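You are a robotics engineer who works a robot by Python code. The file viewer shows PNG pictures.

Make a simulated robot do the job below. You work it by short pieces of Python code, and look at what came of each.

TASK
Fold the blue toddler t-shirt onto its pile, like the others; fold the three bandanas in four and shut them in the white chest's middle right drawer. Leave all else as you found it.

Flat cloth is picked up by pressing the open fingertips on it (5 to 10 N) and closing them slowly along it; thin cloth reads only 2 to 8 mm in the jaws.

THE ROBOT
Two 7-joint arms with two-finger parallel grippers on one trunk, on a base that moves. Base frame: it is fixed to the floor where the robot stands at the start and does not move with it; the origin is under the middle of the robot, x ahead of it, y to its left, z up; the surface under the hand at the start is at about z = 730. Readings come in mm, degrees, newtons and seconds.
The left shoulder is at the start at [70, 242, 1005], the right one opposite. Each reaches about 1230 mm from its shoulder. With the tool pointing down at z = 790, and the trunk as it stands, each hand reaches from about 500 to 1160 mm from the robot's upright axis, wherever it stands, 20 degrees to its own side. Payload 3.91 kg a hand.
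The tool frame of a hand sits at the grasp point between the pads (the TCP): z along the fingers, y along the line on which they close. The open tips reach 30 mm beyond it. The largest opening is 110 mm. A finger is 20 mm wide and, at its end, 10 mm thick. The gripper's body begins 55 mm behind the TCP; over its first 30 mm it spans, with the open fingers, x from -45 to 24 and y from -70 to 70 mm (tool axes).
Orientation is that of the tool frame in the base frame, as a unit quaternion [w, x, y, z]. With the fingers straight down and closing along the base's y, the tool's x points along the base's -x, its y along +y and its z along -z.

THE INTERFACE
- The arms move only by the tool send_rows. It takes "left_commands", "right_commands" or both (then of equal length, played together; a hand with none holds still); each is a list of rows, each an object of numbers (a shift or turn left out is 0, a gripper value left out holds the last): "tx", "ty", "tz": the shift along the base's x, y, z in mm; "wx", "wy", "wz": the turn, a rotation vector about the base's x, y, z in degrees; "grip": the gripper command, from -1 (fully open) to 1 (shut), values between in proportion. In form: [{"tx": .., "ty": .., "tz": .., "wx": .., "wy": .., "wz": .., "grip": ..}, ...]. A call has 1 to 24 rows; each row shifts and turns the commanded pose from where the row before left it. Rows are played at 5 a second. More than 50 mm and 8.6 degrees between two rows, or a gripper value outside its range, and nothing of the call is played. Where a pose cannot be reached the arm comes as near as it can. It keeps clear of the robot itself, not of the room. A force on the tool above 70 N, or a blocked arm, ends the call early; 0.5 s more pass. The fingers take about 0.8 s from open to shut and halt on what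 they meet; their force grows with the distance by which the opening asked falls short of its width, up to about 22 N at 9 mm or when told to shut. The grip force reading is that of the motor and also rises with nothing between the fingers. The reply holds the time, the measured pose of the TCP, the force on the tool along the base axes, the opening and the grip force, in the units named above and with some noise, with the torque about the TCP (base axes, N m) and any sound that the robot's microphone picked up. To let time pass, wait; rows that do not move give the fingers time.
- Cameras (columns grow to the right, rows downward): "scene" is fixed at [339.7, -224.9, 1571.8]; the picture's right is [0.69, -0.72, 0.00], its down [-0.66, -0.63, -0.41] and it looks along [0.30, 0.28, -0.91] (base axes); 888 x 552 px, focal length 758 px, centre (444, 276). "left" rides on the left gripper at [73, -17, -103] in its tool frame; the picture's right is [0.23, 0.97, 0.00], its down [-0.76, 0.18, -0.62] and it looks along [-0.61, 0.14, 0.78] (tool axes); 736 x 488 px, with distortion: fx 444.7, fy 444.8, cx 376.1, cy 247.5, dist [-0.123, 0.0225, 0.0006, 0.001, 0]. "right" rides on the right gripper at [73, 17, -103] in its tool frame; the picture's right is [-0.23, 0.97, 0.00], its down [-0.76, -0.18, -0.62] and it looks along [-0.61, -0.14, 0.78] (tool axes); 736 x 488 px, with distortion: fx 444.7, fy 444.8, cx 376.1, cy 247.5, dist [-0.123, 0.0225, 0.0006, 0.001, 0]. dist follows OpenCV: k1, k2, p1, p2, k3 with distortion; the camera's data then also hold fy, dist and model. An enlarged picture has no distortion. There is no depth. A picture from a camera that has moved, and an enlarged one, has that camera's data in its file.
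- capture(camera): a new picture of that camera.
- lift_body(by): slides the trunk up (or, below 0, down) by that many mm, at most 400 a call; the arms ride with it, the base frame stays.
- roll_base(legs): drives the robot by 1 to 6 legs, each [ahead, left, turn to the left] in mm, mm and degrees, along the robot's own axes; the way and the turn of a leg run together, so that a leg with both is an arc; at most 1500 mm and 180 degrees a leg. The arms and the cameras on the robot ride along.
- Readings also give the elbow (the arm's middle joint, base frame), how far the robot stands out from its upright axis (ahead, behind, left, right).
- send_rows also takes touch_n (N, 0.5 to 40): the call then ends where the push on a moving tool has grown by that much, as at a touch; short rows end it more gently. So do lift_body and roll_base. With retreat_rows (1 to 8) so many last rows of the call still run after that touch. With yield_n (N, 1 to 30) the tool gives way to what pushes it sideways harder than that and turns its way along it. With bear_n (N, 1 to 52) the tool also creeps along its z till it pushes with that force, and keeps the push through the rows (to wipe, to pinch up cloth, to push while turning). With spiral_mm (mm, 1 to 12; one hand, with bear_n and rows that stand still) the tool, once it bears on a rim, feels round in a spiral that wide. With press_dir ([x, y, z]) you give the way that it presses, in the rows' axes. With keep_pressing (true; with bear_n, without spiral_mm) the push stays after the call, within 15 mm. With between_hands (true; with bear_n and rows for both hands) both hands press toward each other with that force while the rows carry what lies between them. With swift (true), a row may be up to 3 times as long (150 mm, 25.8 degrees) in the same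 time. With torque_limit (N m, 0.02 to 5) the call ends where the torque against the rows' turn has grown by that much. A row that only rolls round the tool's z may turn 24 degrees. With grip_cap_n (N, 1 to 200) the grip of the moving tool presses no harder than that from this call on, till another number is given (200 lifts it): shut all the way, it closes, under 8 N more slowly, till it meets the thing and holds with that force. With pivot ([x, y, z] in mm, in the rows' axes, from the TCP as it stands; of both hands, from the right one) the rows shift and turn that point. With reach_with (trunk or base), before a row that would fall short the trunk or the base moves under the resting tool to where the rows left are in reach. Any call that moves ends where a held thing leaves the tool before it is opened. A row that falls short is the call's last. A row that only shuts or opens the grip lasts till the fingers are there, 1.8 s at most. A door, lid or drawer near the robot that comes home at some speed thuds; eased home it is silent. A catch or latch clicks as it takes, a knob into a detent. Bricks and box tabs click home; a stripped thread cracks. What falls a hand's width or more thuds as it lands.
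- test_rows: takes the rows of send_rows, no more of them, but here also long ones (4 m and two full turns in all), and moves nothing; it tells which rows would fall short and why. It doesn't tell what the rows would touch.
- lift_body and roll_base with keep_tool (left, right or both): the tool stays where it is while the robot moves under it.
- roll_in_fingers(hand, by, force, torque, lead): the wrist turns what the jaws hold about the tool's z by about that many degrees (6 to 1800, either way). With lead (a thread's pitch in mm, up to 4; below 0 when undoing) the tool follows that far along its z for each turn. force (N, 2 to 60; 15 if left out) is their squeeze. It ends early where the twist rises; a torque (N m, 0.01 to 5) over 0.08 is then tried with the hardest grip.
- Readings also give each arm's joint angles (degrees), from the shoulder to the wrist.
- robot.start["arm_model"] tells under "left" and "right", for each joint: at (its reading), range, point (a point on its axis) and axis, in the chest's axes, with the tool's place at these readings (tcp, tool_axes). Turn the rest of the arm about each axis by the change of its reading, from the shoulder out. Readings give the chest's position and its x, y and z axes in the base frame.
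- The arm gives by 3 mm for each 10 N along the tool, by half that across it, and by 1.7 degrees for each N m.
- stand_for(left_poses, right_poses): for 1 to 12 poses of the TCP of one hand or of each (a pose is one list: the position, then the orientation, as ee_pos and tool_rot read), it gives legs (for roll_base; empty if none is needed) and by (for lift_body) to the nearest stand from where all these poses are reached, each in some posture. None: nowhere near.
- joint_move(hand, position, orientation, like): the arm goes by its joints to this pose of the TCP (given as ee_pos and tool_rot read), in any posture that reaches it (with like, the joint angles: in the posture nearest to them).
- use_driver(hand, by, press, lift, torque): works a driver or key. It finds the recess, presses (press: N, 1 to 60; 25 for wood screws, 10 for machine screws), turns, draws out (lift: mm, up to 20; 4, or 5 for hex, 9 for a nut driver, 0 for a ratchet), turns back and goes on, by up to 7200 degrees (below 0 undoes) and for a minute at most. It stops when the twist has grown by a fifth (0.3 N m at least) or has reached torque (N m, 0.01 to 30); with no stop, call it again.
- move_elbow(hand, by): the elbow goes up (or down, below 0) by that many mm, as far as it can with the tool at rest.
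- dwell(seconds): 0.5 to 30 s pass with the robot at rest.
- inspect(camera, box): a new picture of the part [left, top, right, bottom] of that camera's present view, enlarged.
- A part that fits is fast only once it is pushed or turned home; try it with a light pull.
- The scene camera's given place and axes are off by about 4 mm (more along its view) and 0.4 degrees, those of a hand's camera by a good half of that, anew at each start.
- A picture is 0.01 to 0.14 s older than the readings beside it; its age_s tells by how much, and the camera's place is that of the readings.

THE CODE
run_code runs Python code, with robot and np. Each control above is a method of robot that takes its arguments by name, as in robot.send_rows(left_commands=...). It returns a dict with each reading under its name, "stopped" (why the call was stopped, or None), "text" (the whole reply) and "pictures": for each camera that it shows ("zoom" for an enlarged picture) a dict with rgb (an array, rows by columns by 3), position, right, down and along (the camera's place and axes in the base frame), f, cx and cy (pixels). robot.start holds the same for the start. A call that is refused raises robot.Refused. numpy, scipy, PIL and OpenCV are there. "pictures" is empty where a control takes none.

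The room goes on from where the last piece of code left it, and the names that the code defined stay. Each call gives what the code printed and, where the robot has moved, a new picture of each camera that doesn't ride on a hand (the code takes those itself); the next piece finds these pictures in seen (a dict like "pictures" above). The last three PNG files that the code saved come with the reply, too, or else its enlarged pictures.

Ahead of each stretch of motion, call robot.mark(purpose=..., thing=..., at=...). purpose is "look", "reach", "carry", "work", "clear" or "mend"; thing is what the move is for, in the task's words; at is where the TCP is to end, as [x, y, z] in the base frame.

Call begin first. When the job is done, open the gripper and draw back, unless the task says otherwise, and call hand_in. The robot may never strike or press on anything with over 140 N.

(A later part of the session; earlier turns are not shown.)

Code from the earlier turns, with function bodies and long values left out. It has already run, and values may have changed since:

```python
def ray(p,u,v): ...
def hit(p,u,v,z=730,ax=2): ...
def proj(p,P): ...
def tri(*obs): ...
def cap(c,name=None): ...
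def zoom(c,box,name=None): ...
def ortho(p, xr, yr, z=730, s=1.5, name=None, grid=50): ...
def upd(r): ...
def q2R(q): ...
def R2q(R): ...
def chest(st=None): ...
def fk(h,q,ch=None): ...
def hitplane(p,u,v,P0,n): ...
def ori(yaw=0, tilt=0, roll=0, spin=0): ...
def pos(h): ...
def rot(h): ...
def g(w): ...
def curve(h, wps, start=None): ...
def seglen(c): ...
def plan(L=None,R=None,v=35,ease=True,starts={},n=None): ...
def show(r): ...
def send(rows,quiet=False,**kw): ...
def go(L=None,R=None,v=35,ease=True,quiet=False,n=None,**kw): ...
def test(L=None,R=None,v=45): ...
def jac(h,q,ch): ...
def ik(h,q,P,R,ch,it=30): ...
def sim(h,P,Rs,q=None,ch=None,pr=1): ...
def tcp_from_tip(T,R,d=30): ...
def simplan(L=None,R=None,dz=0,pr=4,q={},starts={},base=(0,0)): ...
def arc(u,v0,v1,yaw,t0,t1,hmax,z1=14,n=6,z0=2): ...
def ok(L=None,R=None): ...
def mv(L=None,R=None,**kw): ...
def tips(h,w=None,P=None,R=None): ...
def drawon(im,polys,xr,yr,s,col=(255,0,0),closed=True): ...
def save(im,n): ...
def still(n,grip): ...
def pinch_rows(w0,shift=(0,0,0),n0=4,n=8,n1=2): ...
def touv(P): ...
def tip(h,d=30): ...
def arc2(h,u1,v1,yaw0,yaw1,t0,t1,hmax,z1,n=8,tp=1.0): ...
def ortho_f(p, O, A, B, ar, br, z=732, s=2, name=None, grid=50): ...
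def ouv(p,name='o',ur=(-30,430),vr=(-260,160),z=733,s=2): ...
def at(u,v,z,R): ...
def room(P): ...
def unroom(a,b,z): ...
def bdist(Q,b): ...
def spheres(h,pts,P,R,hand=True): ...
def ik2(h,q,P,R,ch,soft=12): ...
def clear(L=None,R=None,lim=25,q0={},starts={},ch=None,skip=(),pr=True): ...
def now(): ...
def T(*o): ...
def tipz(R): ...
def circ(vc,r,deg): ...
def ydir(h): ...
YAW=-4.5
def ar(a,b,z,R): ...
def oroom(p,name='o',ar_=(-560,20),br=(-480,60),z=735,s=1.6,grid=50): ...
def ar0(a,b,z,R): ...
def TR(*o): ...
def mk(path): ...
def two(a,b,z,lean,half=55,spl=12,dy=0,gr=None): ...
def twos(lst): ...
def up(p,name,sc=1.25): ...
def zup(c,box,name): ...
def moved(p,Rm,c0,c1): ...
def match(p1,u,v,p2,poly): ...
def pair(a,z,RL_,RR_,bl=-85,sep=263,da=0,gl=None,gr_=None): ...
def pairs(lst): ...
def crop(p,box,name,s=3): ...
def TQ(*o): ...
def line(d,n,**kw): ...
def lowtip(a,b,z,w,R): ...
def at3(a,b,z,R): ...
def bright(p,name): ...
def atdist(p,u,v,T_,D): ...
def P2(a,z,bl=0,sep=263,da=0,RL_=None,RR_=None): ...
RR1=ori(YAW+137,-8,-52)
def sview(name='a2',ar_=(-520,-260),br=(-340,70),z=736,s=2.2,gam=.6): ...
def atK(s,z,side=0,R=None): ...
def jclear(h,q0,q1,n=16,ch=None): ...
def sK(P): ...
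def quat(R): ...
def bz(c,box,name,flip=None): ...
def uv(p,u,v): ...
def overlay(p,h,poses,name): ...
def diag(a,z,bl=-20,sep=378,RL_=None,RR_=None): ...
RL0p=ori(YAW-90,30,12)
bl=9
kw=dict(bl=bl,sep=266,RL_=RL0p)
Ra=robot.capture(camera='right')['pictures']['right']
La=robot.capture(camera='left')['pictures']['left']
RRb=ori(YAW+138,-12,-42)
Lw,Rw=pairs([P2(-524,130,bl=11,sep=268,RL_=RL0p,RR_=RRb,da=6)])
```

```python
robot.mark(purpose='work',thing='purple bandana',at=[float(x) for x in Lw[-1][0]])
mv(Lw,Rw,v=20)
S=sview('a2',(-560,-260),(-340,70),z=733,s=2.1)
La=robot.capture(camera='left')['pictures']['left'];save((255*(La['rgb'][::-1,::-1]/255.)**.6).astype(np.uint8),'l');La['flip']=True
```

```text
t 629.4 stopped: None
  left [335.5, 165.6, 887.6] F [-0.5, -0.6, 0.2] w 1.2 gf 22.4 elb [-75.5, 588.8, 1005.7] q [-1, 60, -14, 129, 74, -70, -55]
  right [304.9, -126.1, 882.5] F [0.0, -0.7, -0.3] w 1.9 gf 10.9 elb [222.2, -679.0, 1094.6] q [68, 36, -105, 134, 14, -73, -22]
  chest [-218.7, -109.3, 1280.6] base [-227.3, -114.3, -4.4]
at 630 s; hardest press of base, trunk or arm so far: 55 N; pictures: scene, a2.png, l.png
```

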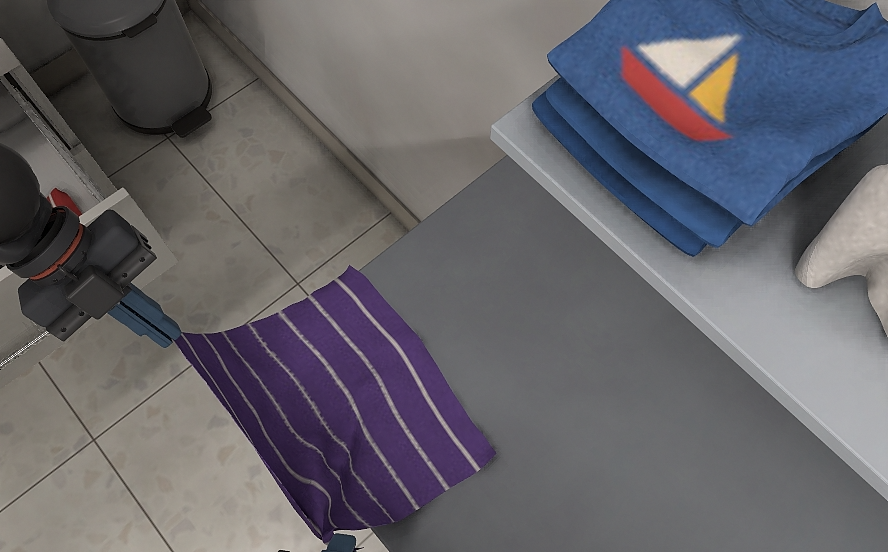

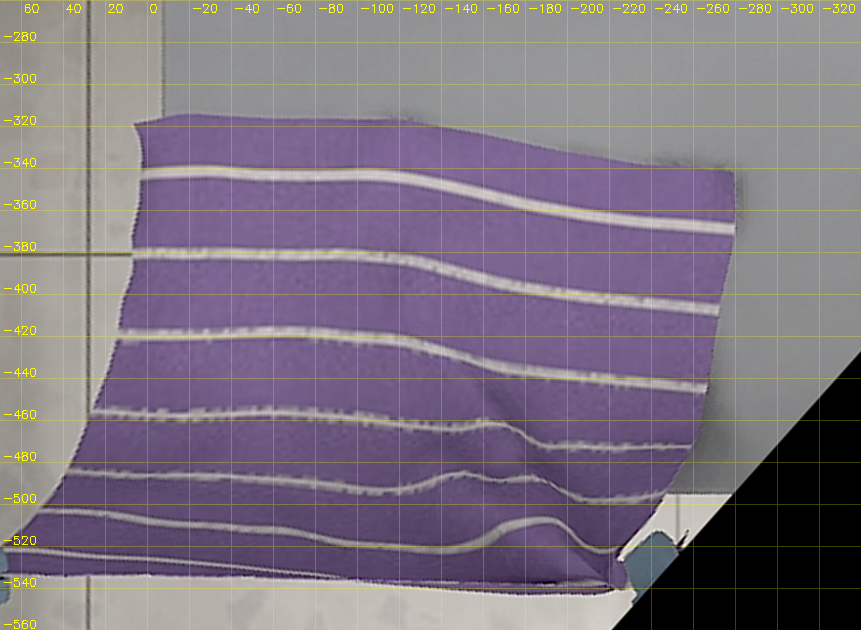

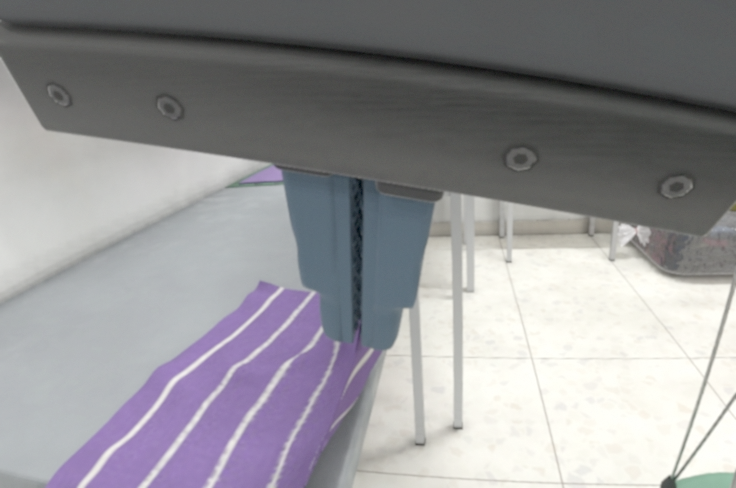

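```python
RRb=ori(YAW+138,-10,-38)
Lw,Rw=pairs([P2(-579,130,bl=12,sep=266,RL_=RL0p,RR_=RRb,da=31)])
c=clear(Lw,Rw)
robot.mark(purpose='work',thing='purple bandana',at=[float(x) for x in Lw[-1][0]])
if c>15: mv(Lw,Rw,v=20)
S=sview('a2',(-600,-300),(-340,70),z=733,s=2.1)
```

```text
left N 3 err 0.0 q [-11  65  -9 135  73 -65 -53] elb [-114.  615. 1039.] {}
right N 3 err 0.2 q [  68   35 -105  137   19  -75  -22] elb [ 228. -669. 1102.] {}
 arm-arm 238 at 3
t 630.7 stopped: None
  left [277.0, 170.8, 882.5] F [-0.6, -0.6, 0.7] w 1.2 gf 21.2 elb [-119.1, 609.6, 1040.3] q [-12, 64, -8, 135, 73, -65, -54]
  right [276.1, -121.8, 881.5] F [0.4, 0.4, 0.3] w 1.9 gf 11.4 elb [230.9, -670.1, 1094.8] q [68, 35, -105, 136, 18, -76, -22]
  chest [-220.0, -109.6, 1280.7] base [-227.3, -114.3, -4.4]
at 631 s; hardest press of base, trunk or arm so far: 55 N; pictures: scene, a2.png
```

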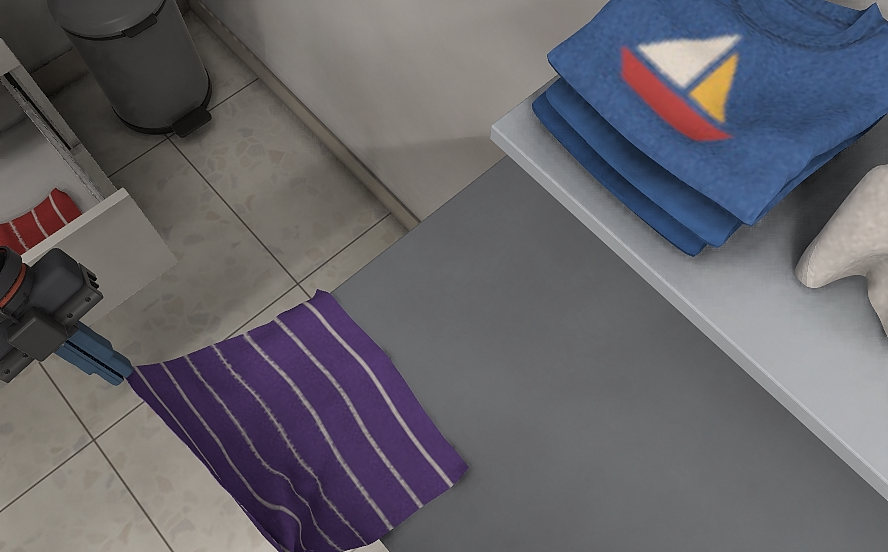

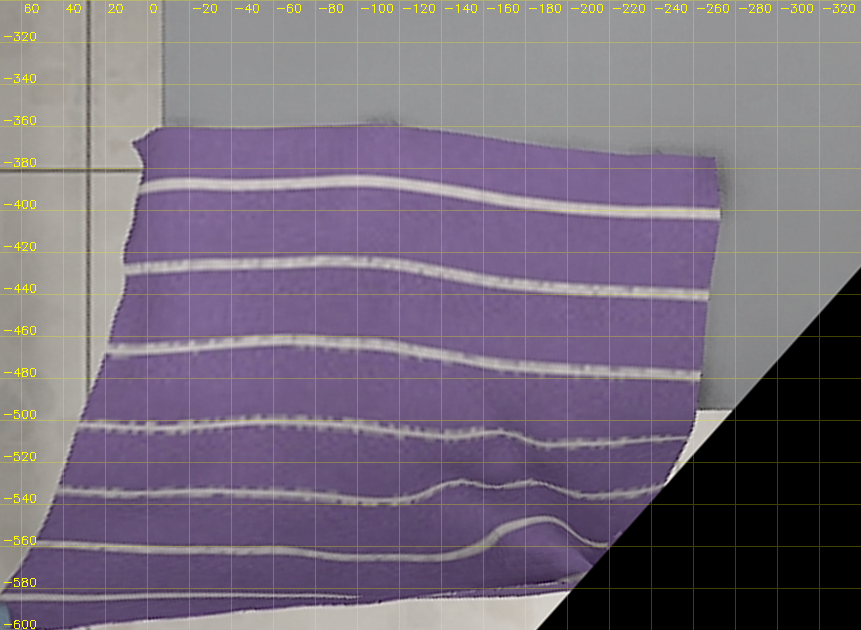

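```python
RL1p=ori(YAW-90,28,-28)
Lw,Rw=pairs([P2(-530,130,bl=11,sep=266,RL_=ori(YAW-90,30,5),RR_=ori(YAW+138,-10,-41),da=8),
 P2(-475,128,bl=10,sep=266,RL_=ori(YAW-90,30,-4),RR_=ori(YAW+138,-10,-45),da=-6),
 P2(-422,100,bl=10,sep=266,RL_=ori(YAW-90,29,-14),RR_=ori(YAW+138,-9,-48),da=-10),
 P2(-388,58,bl=10,sep=266,RL_=ori(YAW-90,28,-23),RR_=ori(YAW+137,-8,-51),da=-11),
 P2(-375,22,bl=10,sep=266,RL_=RL1p,RR_=RR1,da=-11)])
c=clear(Lw,Rw);print(c,ok(Lw,Rw))
```

```text
left N 9 err 0.1 q [  31   40  -36   86   86 -103  -54] elb [126. 444. 929.] {}
right N 9 err 0.0 q [  60   37 -102  114    1  -47  -20] elb [ 190. -681. 1053.] {'table': (19, 'body', 9)}
 arm-arm 238 at 0
19 True
at 631 s; hardest press of base, trunk or arm so far: 55 N; pictures: scene
```

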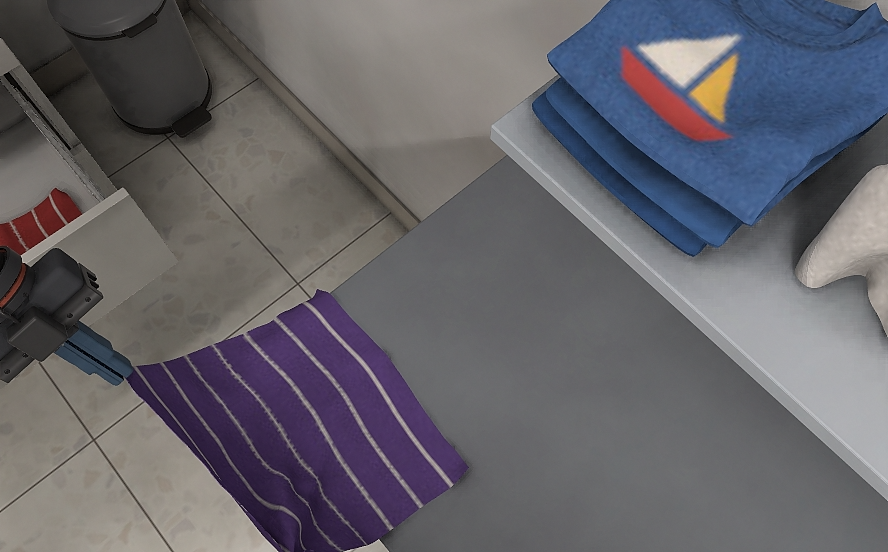

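```python
robot.mark(purpose='work',thing='purple bandana',at=[float(x) for x in Lw[-1][0]])
mv(Lw,Rw,v=28)
S=sview('a2',(-560,-300),(-340,70),z=738,s=2.1)
Lb=bz('left',[160,0,640,320],'l');Rb=bz('right',[160,0,640,320],'r')
```

```text
t 633.6 stopped: None
  left [502.1, 148.7, 781.0] F [-0.7, 0.2, -1.1] w 1.2 gf 21.8 elb [132.0, 452.2, 946.1] q [32, 42, -39, 87, 88, -101, -54]
  right [433.4, -137.9, 772.3] F [0.0, 0.0, 0.0] w 1.9 gf 11.5 elb [191.2, -683.9, 1050.9] q [60, 37, -102, 114, 2, -47, -20]
  chest [-215.2, -110.1, 1282.0] base [-227.3, -114.3, -4.4]
at 634 s; hardest press of base, trunk or arm so far: 55 N; pictures: scene, a2.png, l.png, r.png
```

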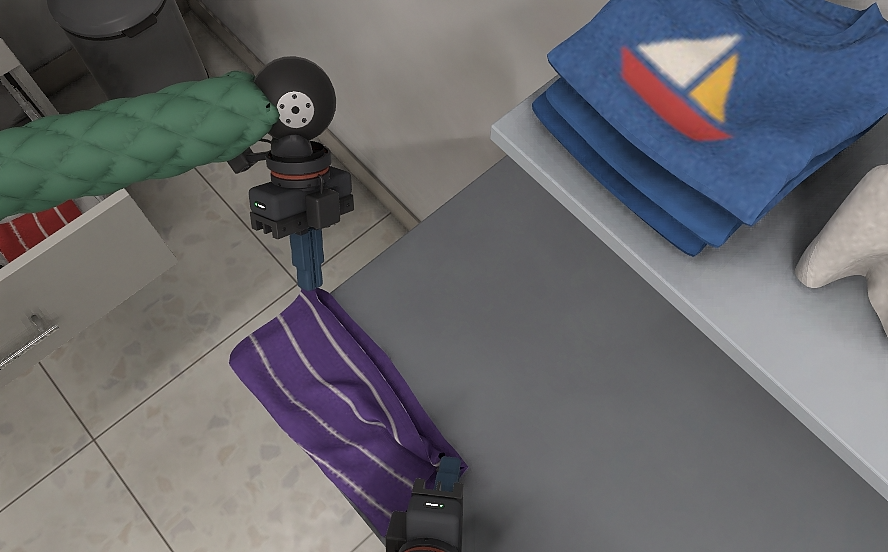

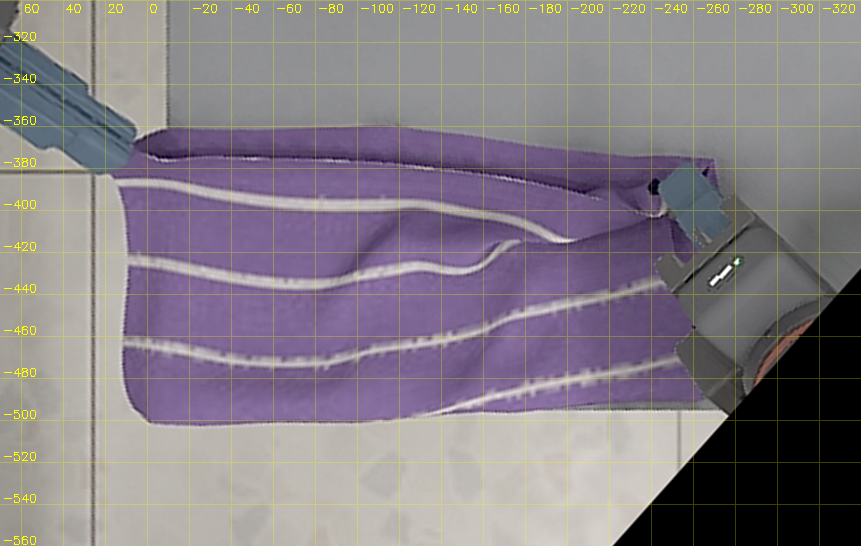

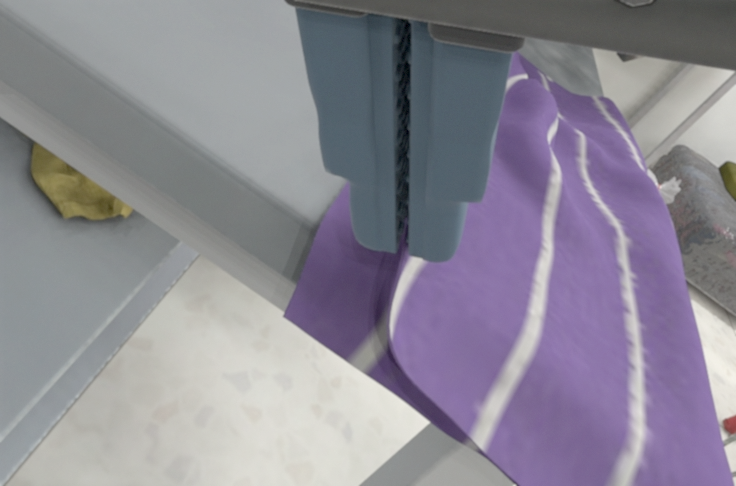

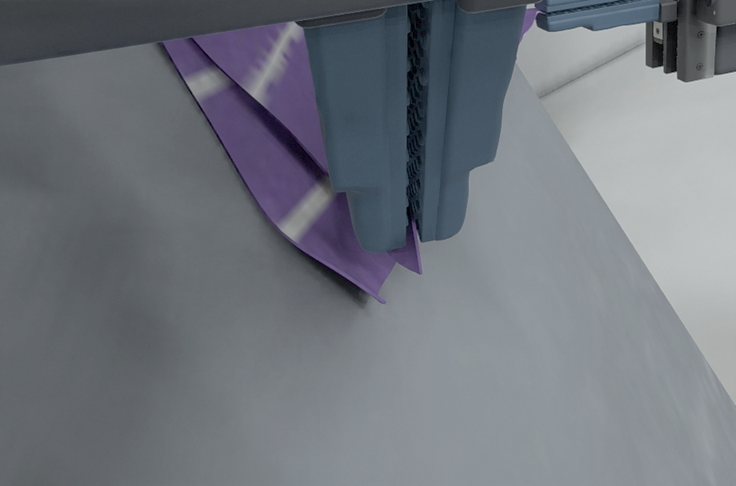

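```python
Sz=bz('scene',[340,390,500,530],'s');Rb=bz('right',[330,60,600,320],'r');Lb=bz('left',[190,180,380,330],'l')
```

```text
at 634 s; hardest press of base, trunk or arm so far: 55 N; pictures: s.png, r.png, l.png
```

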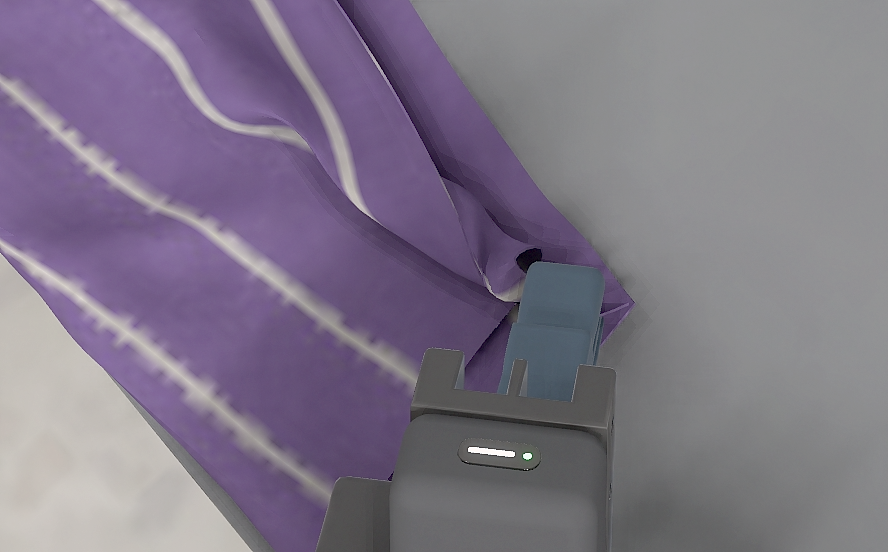

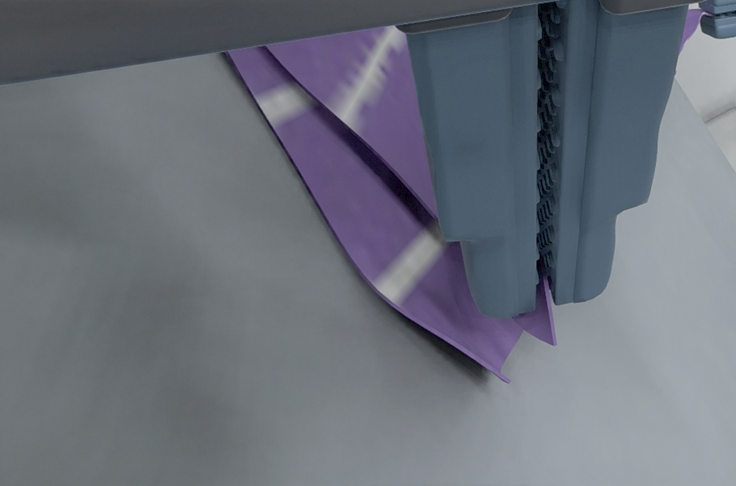

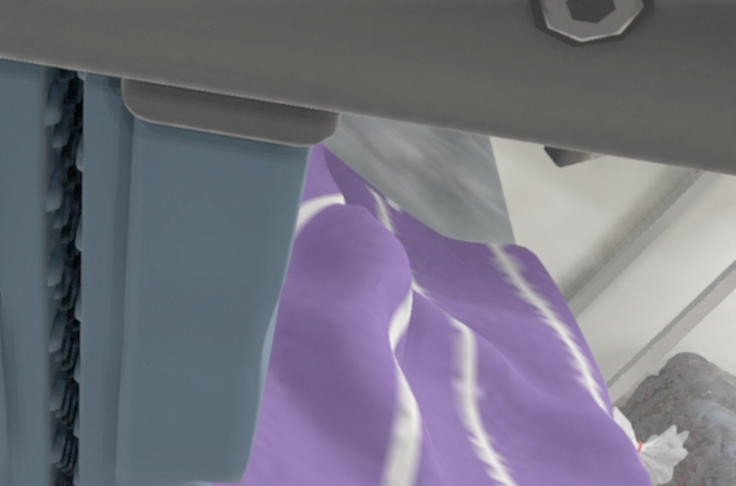

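```python
Rw=[ar0(-412,-253,62,RR1),ar0(-445,-246,84,RR1),ar0(-438,-248,54,RR1),ar0(-426,-251,22,RR1)]
c=clear(None,Rw)
robot.mark(purpose='mend',thing='purple bandana',at=[float(x) for x in Rw[-1][0]])
if c>15: mv(None,Rw,v=25)
S=sview('a2',(-560,-300),(-340,70),z=738,s=2.1);Sz=bz('scene',[310,400,490,552],'s')
```

```text
right N 6 err 0.0 q [  58   38 -103  118   -2  -51  -18] elb [ 184. -684. 1040.] {'table': (22, 'body', 0)}
 arm-arm 266 at 0
t 635.6 stopped: None
  left [501.7, 148.7, 780.7] F [-0.7, -0.1, -0.5] w 1.2 gf 22.4 elb [129.8, 451.3, 942.7] q [32, 42, -39, 87, 88, -101, -54]
  right [399.8, -133.8, 768.2] F [1.2, 0.4, -0.6] w 1.9 gf 11.2 elb [178.1, -684.9, 1034.4] q [58, 38, -102, 117, -3, -51, -19]
  chest [-216.0, -109.9, 1280.7] base [-227.3, -114.3, -4.4]
at 636 s; hardest press of base, trunk or arm so far: 55 N; pictures: scene, a2.png, s.png
```

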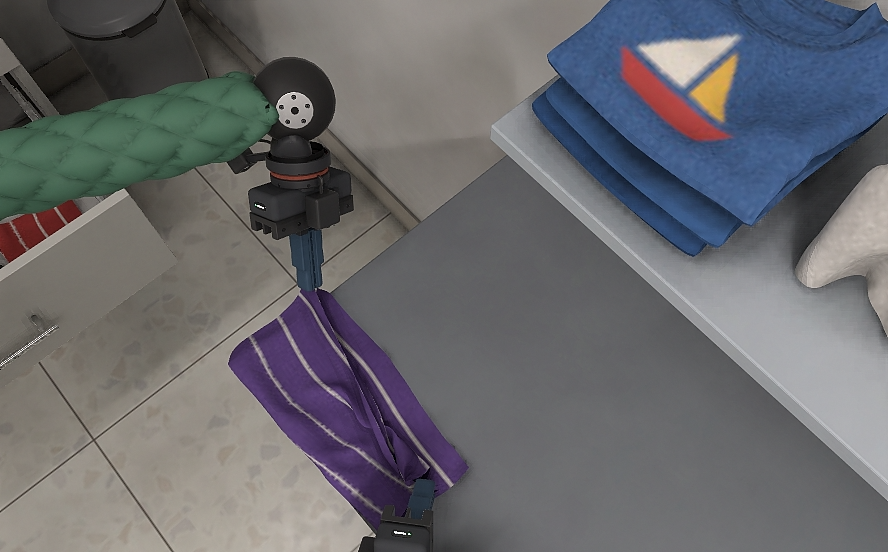

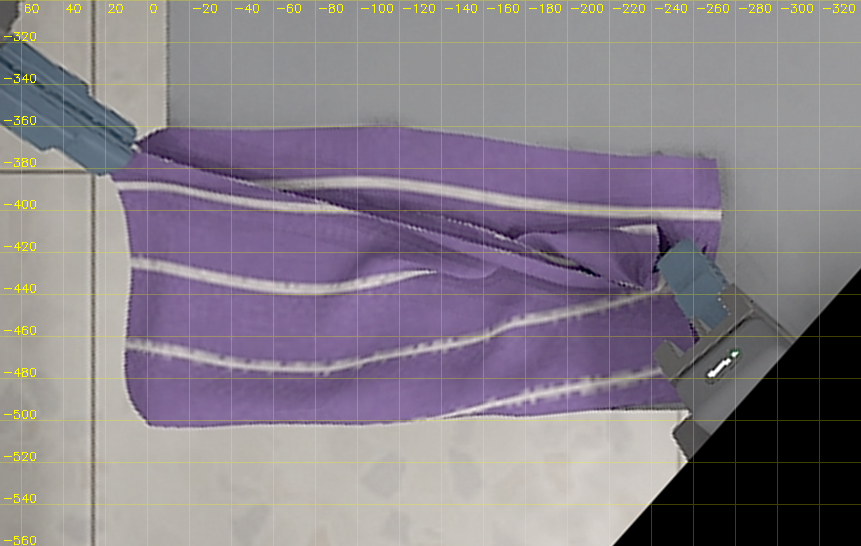

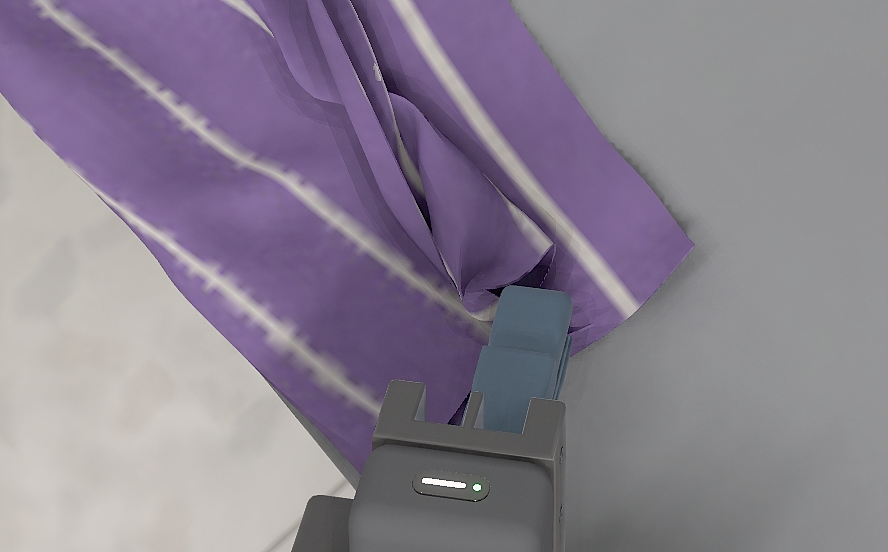

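```python
Lw=[ar0(-390,10,60,ori(YAW-90,28,-23)),ar0(-428,10,102,ori(YAW-90,29,-14)),ar0(-480,10,126,ori(YAW-90,30,-4)),ar0(-515,10,128,ori(YAW-90,30,0))]
Rw=[ar0(-434,-252,58,RR1),ar0(-462,-253,96,ori(YAW+138,-9,-49)),ar0(-505,-254,112,ori(YAW+138,-10,-46)),ar0(-540,-254,108,ori(YAW+138,-10,-43))]
c=clear(Lw,Rw)
robot.mark(purpose='mend',thing='purple bandana',at=[float(x) for x in Rw[-1][0]])
if c>15: mv(Lw,Rw,v=28)
S=sview('a2',(-580,-320),(-340,70),z=733,s=2.1)
Lb=bz('left',[100,0,580,320],'l');Rb=bz('right',[200,0,736,360],'r')
```

```text
left N 7 err 0.0 q [ 10  62 -24 124  83 -76 -51] elb [ -22.  591. 1021.] {}
right N 7 err 0.0 q [  63   37 -104  135   10  -72  -22] elb [ 204. -681. 1069.] {'table': (21, 'body', 0)}
 arm-arm 246 at 7
t 638.2 stopped: None
  left [348.4, 162.9, 883.1] F [-0.2, 0.2, -0.1] w 1.2 gf 22.4 elb [-22.7, 585.3, 1023.0] q [10, 62, -24, 124, 83, -76, -51]
  right [281.3, -122.2, 859.4] F [0.5, -0.5, 0.0] w 1.9 gf 11.0 elb [201.5, -683.6, 1065.5] q [63, 37, -104, 135, 9, -72, -22]
  chest [-218.9, -108.3, 1279.7] base [-227.3, -114.3, -4.4]
at 638 s; hardest press of base, trunk or arm so far: 55 N; pictures: scene, a2.png, l.png, r.png
```

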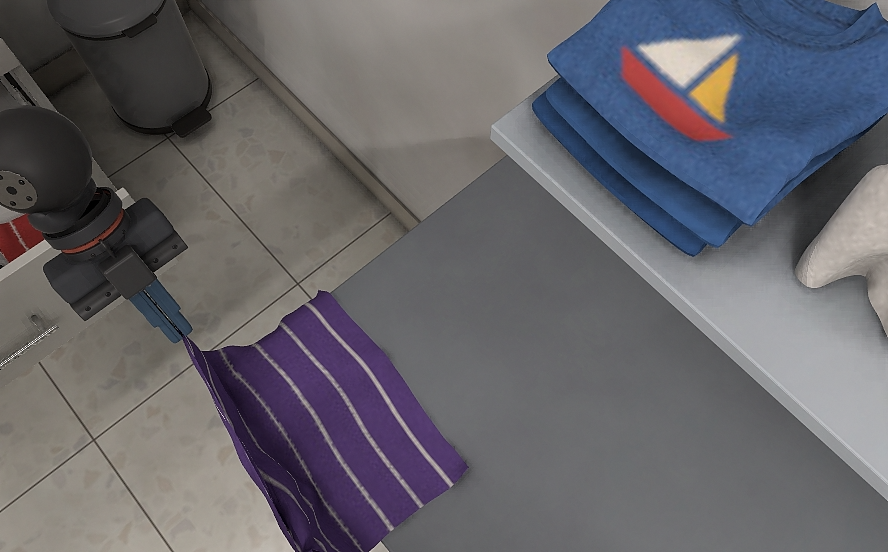

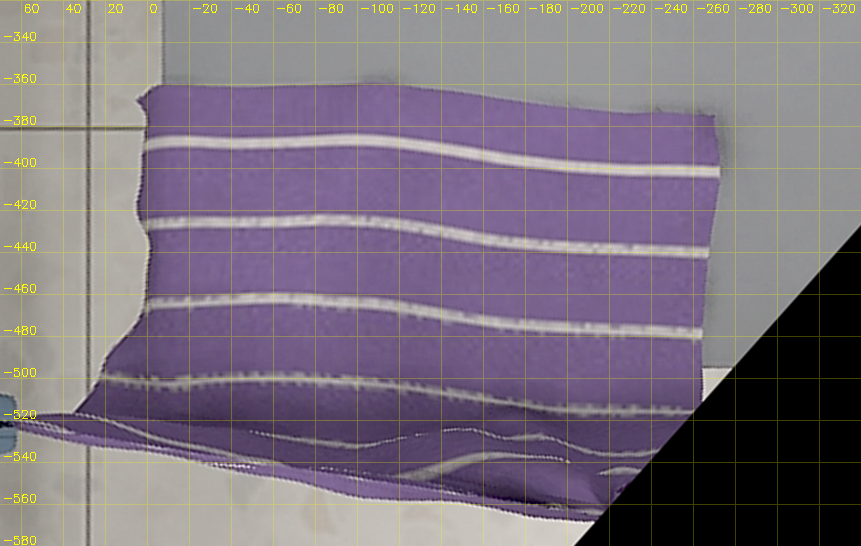

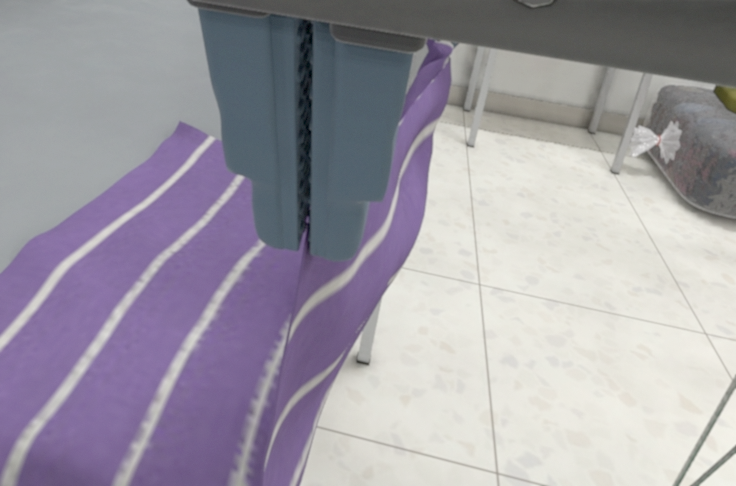

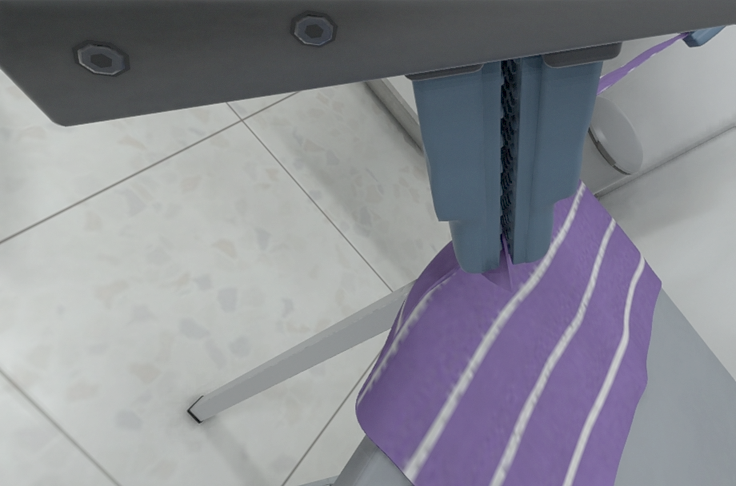

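```python
Lw=[ar0(-475,11,128,ori(YAW-90,30,-4)),ar0(-424,12,100,ori(YAW-90,29,-14)),ar0(-390,12,58,ori(YAW-90,28,-23)),ar0(-375,12,22,RL1p)]
Rw=[ar0(-505,-252,108,ori(YAW+138,-10,-46)),ar0(-468,-251,92,ori(YAW+138,-9,-49)),ar0(-440,-250,60,RR1),ar0(-426,-250,22,RR1)]
c=clear(Lw,Rw)
robot.mark(purpose='work',thing='purple bandana',at=[float(x) for x in Lw[-1][0]])
if c>15: mv(Lw,Rw,v=28)
S=sview('a2',(-560,-300),(-340,70),z=738,s=2.1);Sz=bz('scene',[310,400,490,552],'s')
```

```text
left N 7 err 0.0 q [  32   42  -39   87   89 -101  -54] elb [131. 457. 941.] {}
right N 7 err 0.0 q [  58   38 -102  118   -1  -51  -19] elb [ 181. -682. 1039.] {'table': (23, 'body', 7)}
 arm-arm 245 at 0
t 641.2 stopped: None
  left [500.8, 152.6, 773.3] F [-0.4, 0.4, -0.7] w 1.2 gf 22.0 elb [127.4, 455.1, 941.3] q [32, 42, -39, 87, 89, -100, -54]
  right [394.8, -129.3, 772.8] F [-0.3, 0.1, 0.2] w 1.9 gf 10.5 elb [181.7, -687.6, 1036.7] q [58, 37, -103, 118, -2, -51, -19]
  chest [-216.3, -111.3, 1279.2] base [-227.3, -114.3, -4.4]
at 641 s; hardest press of base, trunk or arm so far: 55 N; pictures: scene, a2.png, s.png
```

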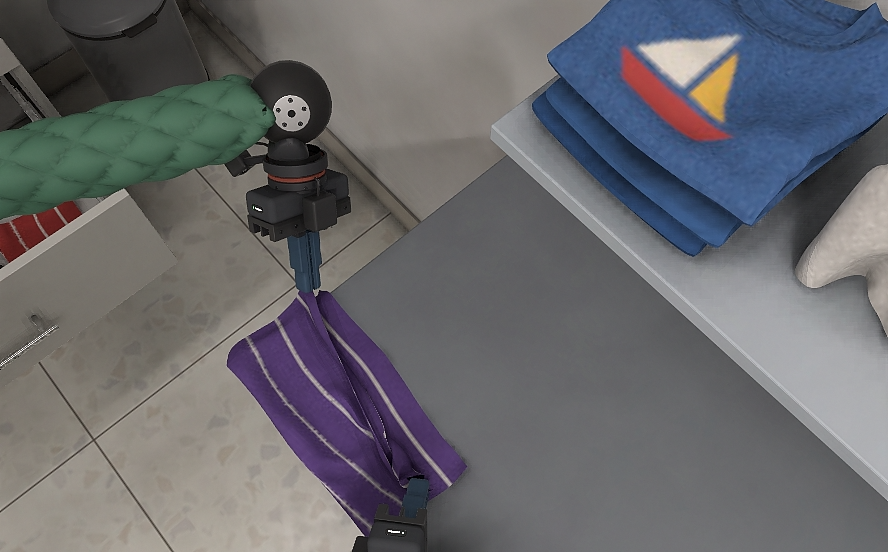

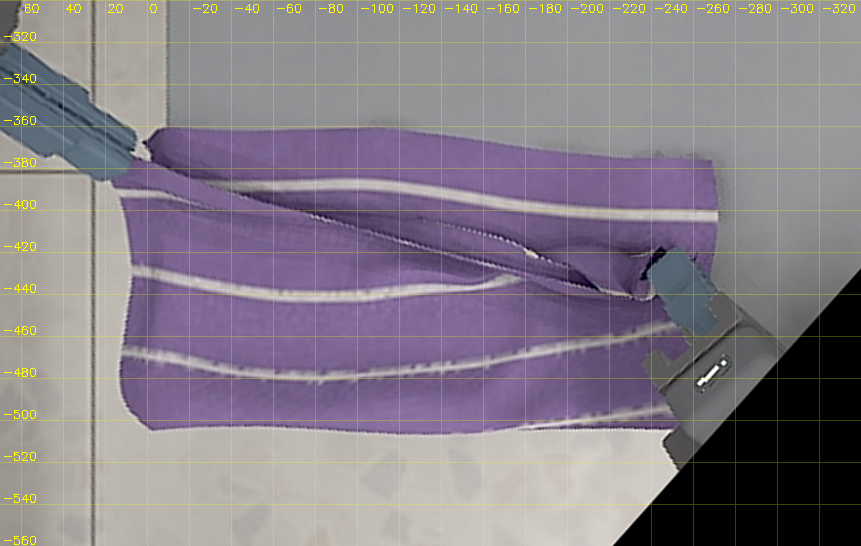

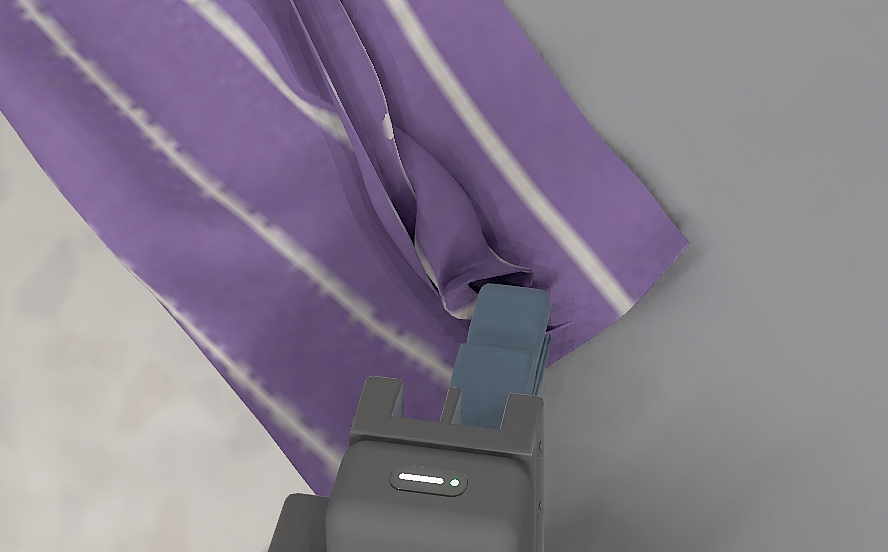

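```python
Rw=[ar0(-405,-252,36,RR1),ar0(-380,-254,32,RR1),ar0(-364,-255,20,RR1)]
Lw=[ar0(-374,12,21,RL1p),ar0(-372,12,19,RL1p),ar0(-370,12,16,RL1p)]
c=clear(Lw,Rw)
robot.mark(purpose='work',thing='purple bandana',at=[float(x) for x in Rw[-1][0]])
if c>15: mv(Lw,Rw,v=22)
S=sview('a2',(-560,-300),(-340,70),z=738,s=2.1);Sz=bz('scene',[330,380,510,540],'s')
```

```text
left N 4 err 0.0 q [  32   42  -39   86   88 -101  -54] elb [135. 452. 940.] {}
right N 4 err 0.2 q [  61   37 -102  112    3  -45  -20] elb [ 201. -677. 1055.] {'table': (17, 'body', 4)}
 arm-arm 264 at 4
t 642.6 stopped: None
  left [507.7, 152.8, 770.7] F [0.4, -0.6, -0.1] w 1.2 gf 22.1 elb [133.7, 448.8, 942.5] q [32, 42, -39, 85, 88, -101, -55]
  right [458.2, -142.2, 766.3] F [-0.2, 0.0, 0.1] w 1.9 gf 11.4 elb [201.2, -677.3, 1055.1] q [61, 36, -102, 111, 2, -45, -20]
  chest [-215.9, -111.0, 1281.4] base [-227.3, -114.3, -4.4]
at 643 s; hardest press of base, trunk or arm so far: 55 N; pictures: scene, a2.png, s.png
```

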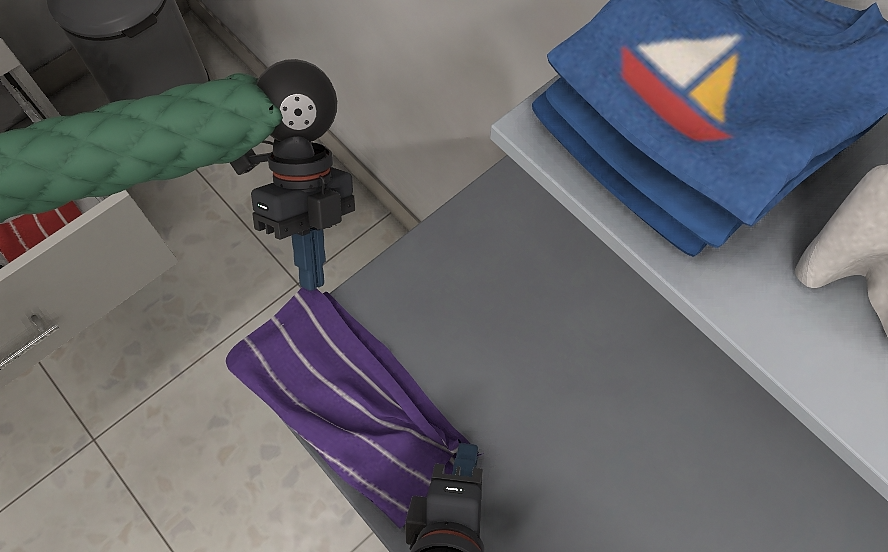

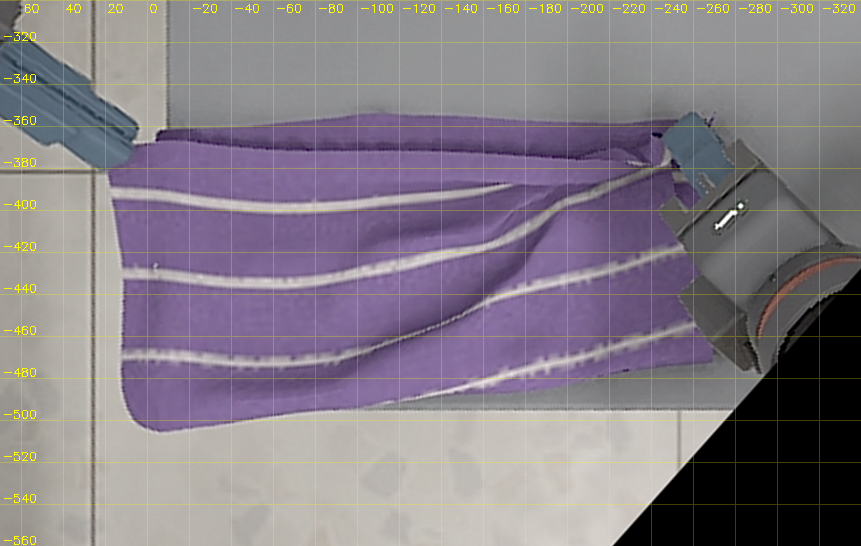

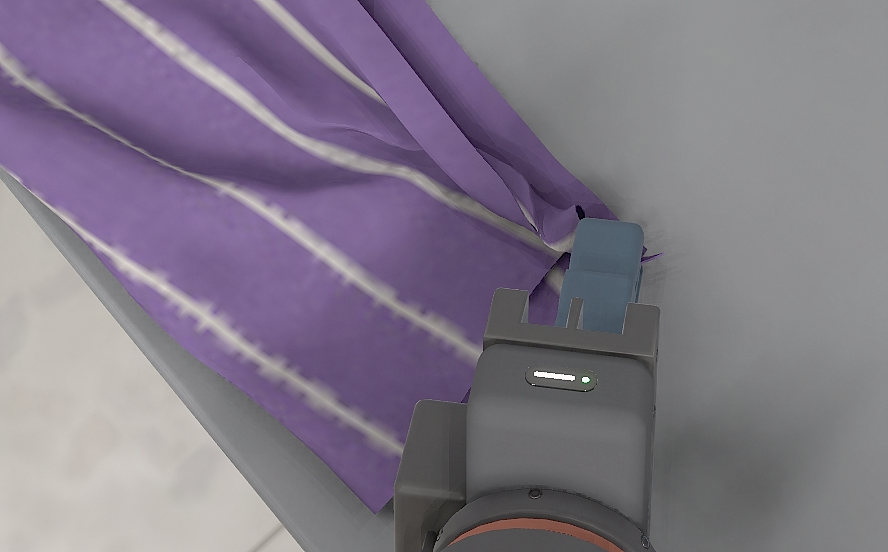

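```python
Lw=[ar0(-385,11,56,ori(YAW-90,28,-23)),ar0(-425,11,100,ori(YAW-90,29,-14)),ar0(-475,11,126,ori(YAW-90,30,-4)),ar0(-512,11,128,ori(YAW-90,30,0))]
Rw=[ar0(-385,-254,54,RR1),ar0(-430,-254,88,ori(YAW+138,-9,-49)),ar0(-485,-254,104,ori(YAW+138,-10,-46)),ar0(-532,-254,102,ori(YAW+138,-10,-43))]
c=clear(Lw,Rw)
robot.mark(purpose='mend',thing='purple bandana',at=[float(x) for x in Rw[-1][0]])
if c>15: mv(Lw,Rw,v=30)
S=sview('a2',(-580,-320),(-340,70),z=733,s=2.1)
Lb=bz('left',[200,170,420,330],'l')
```

```text
left N 8 err 0.0 q [ 11  62 -25 124  83 -76 -51] elb [ -20.  591. 1024.] {}
right N 8 err 0.0 q [  64   37 -105  134   10  -71  -21] elb [ 209. -680. 1075.] {'table': (15, 'body', 0)}
 arm-arm 247 at 8
at 643 s; hardest press of base, trunk or arm so far: 55 N; pictures: a2.png, l.png
```

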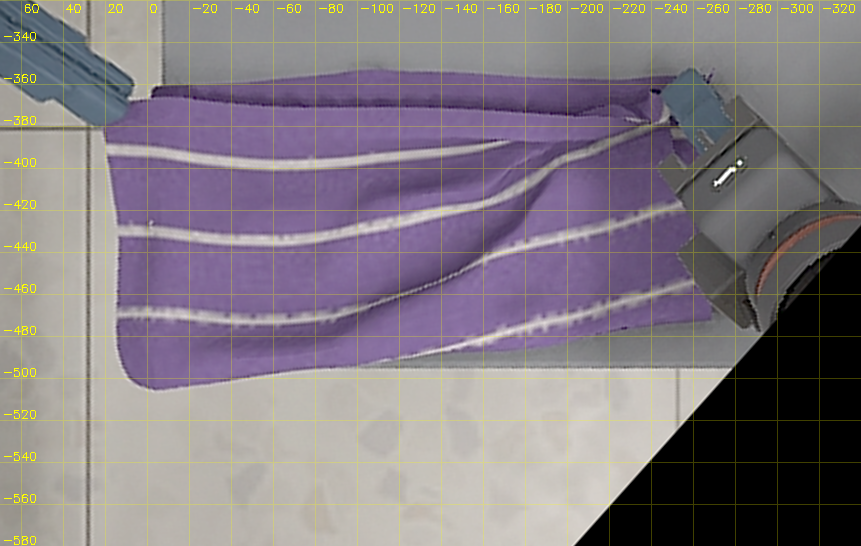

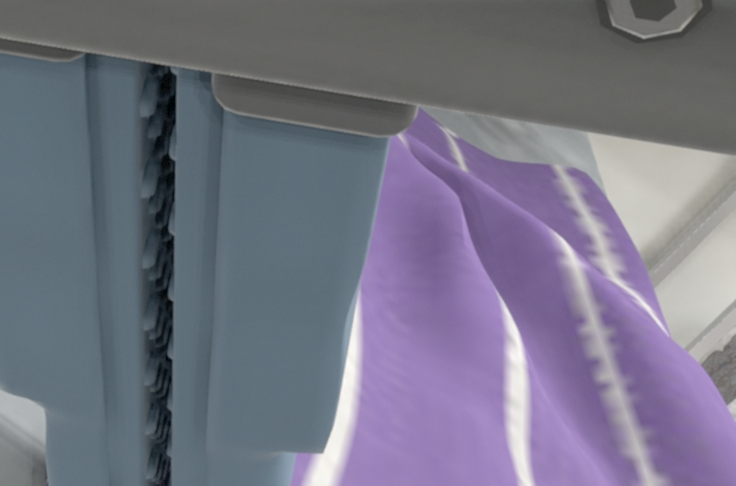

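```python
mv(Lw,Rw,v=30)
S=sview('a2',(-580,-320),(-340,70),z=733,s=2.1)
Lb=bz('left',[200,170,420,330],'l')
```

```text
t 645.0 stopped: None
  left [349.7, 164.2, 882.2] F [0.3, -0.9, -0.4] w 1.2 gf 22.3 elb [-25.2, 585.5, 1023.6] q [11, 62, -25, 124, 83, -76, -51]
  right [291.2, -123.6, 852.9] F [0.3, 1.2, -0.6] w 1.9 gf 11.1 elb [206.4, -681.4, 1071.3] q [64, 37, -105, 134, 9, -71, -21]
  chest [-219.5, -109.2, 1280.0] base [-227.3, -114.3, -4.4]
at 646 s; hardest press of base, trunk or arm so far: 55 N; pictures: scene, a2.png, l.png
```

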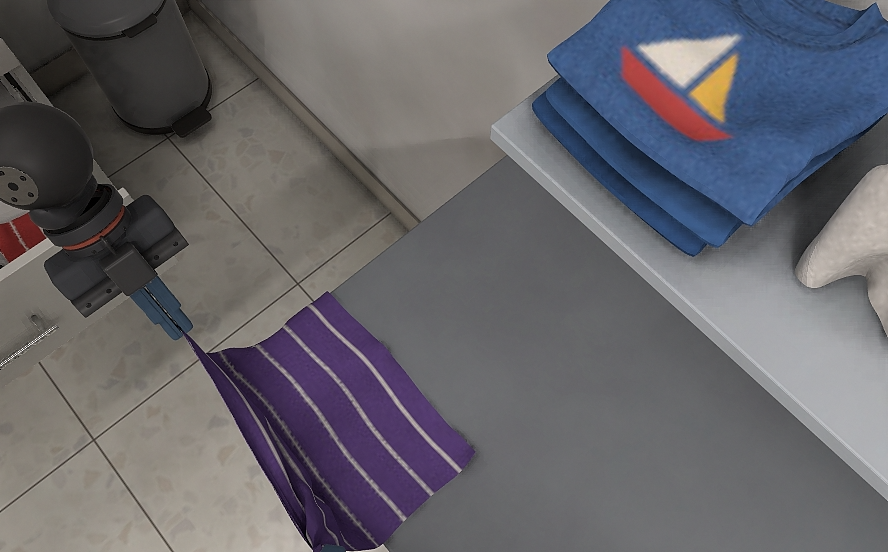

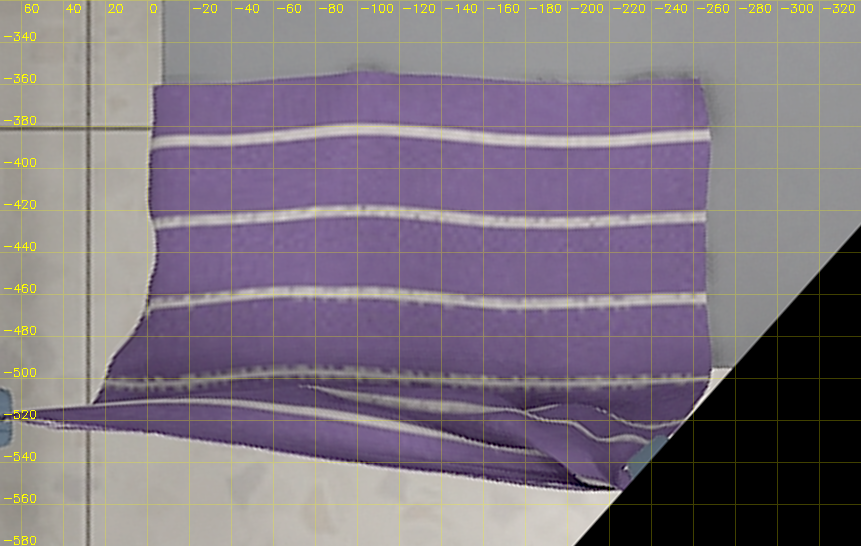

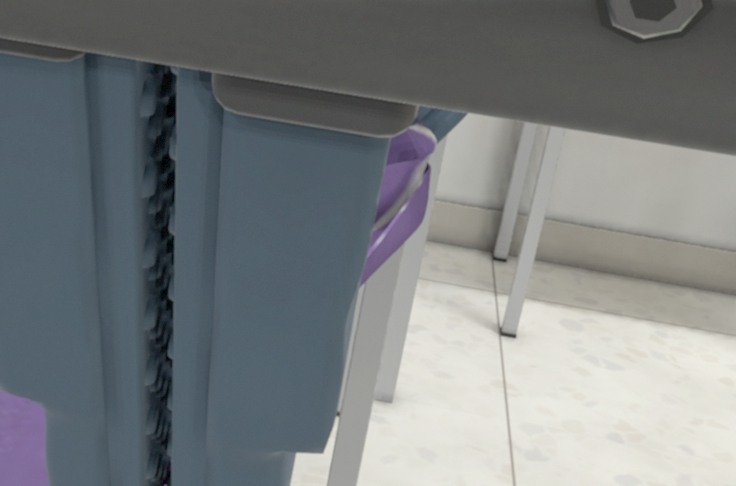

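```python
Lw=[ar0(-475,13,127,ori(YAW-90,30,-4)),ar0(-424,15,99,ori(YAW-90,29,-14)),ar0(-390,16,56,ori(YAW-90,28,-23)),ar0(-374,16,18,RL1p)]
Rw=[ar0(-502,-250,101,ori(YAW+138,-10,-46)),ar0(-470,-247,83,ori(YAW+138,-9,-49)),ar0(-446,-246,54,RR1),ar0(-433,-245,23,RR1)]
c=clear(Lw,Rw)
robot.mark(purpose='work',thing='purple bandana',at=[float(x) for x in Lw[-1][0]])
if c>15: mv(Lw,Rw,v=28)
S=sview('a2',(-560,-300),(-340,70),z=738,s=2.1);Sz=bz('scene',[310,400,490,552],'s')
```

```text
left N 7 err 0.0 q [  32   42  -39   86   89 -101  -54] elb [131. 457. 943.] {}
right N 7 err 0.0 q [  59   37 -103  118   -2  -52  -18] elb [ 185. -679. 1041.] {'table': (25, 'body', 7)}
 arm-arm 246 at 0
t 647.8 stopped: None
  left [503.9, 157.6, 773.6] F [0.3, -0.5, 0.5] w 1.2 gf 22.7 elb [130.7, 458.3, 946.9] q [32, 43, -39, 86, 89, -101, -55]
  right [388.1, -123.2, 771.4] F [0.4, 0.0, -0.2] w 1.9 gf 11.4 elb [188.1, -682.3, 1036.4] q [59, 37, -104, 118, -2, -53, -18]
  chest [-217.4, -111.8, 1280.1] base [-227.3, -114.3, -4.4]
at 648 s; hardest press of base, trunk or arm so far: 55 N; pictures: scene, a2.png, s.png
```

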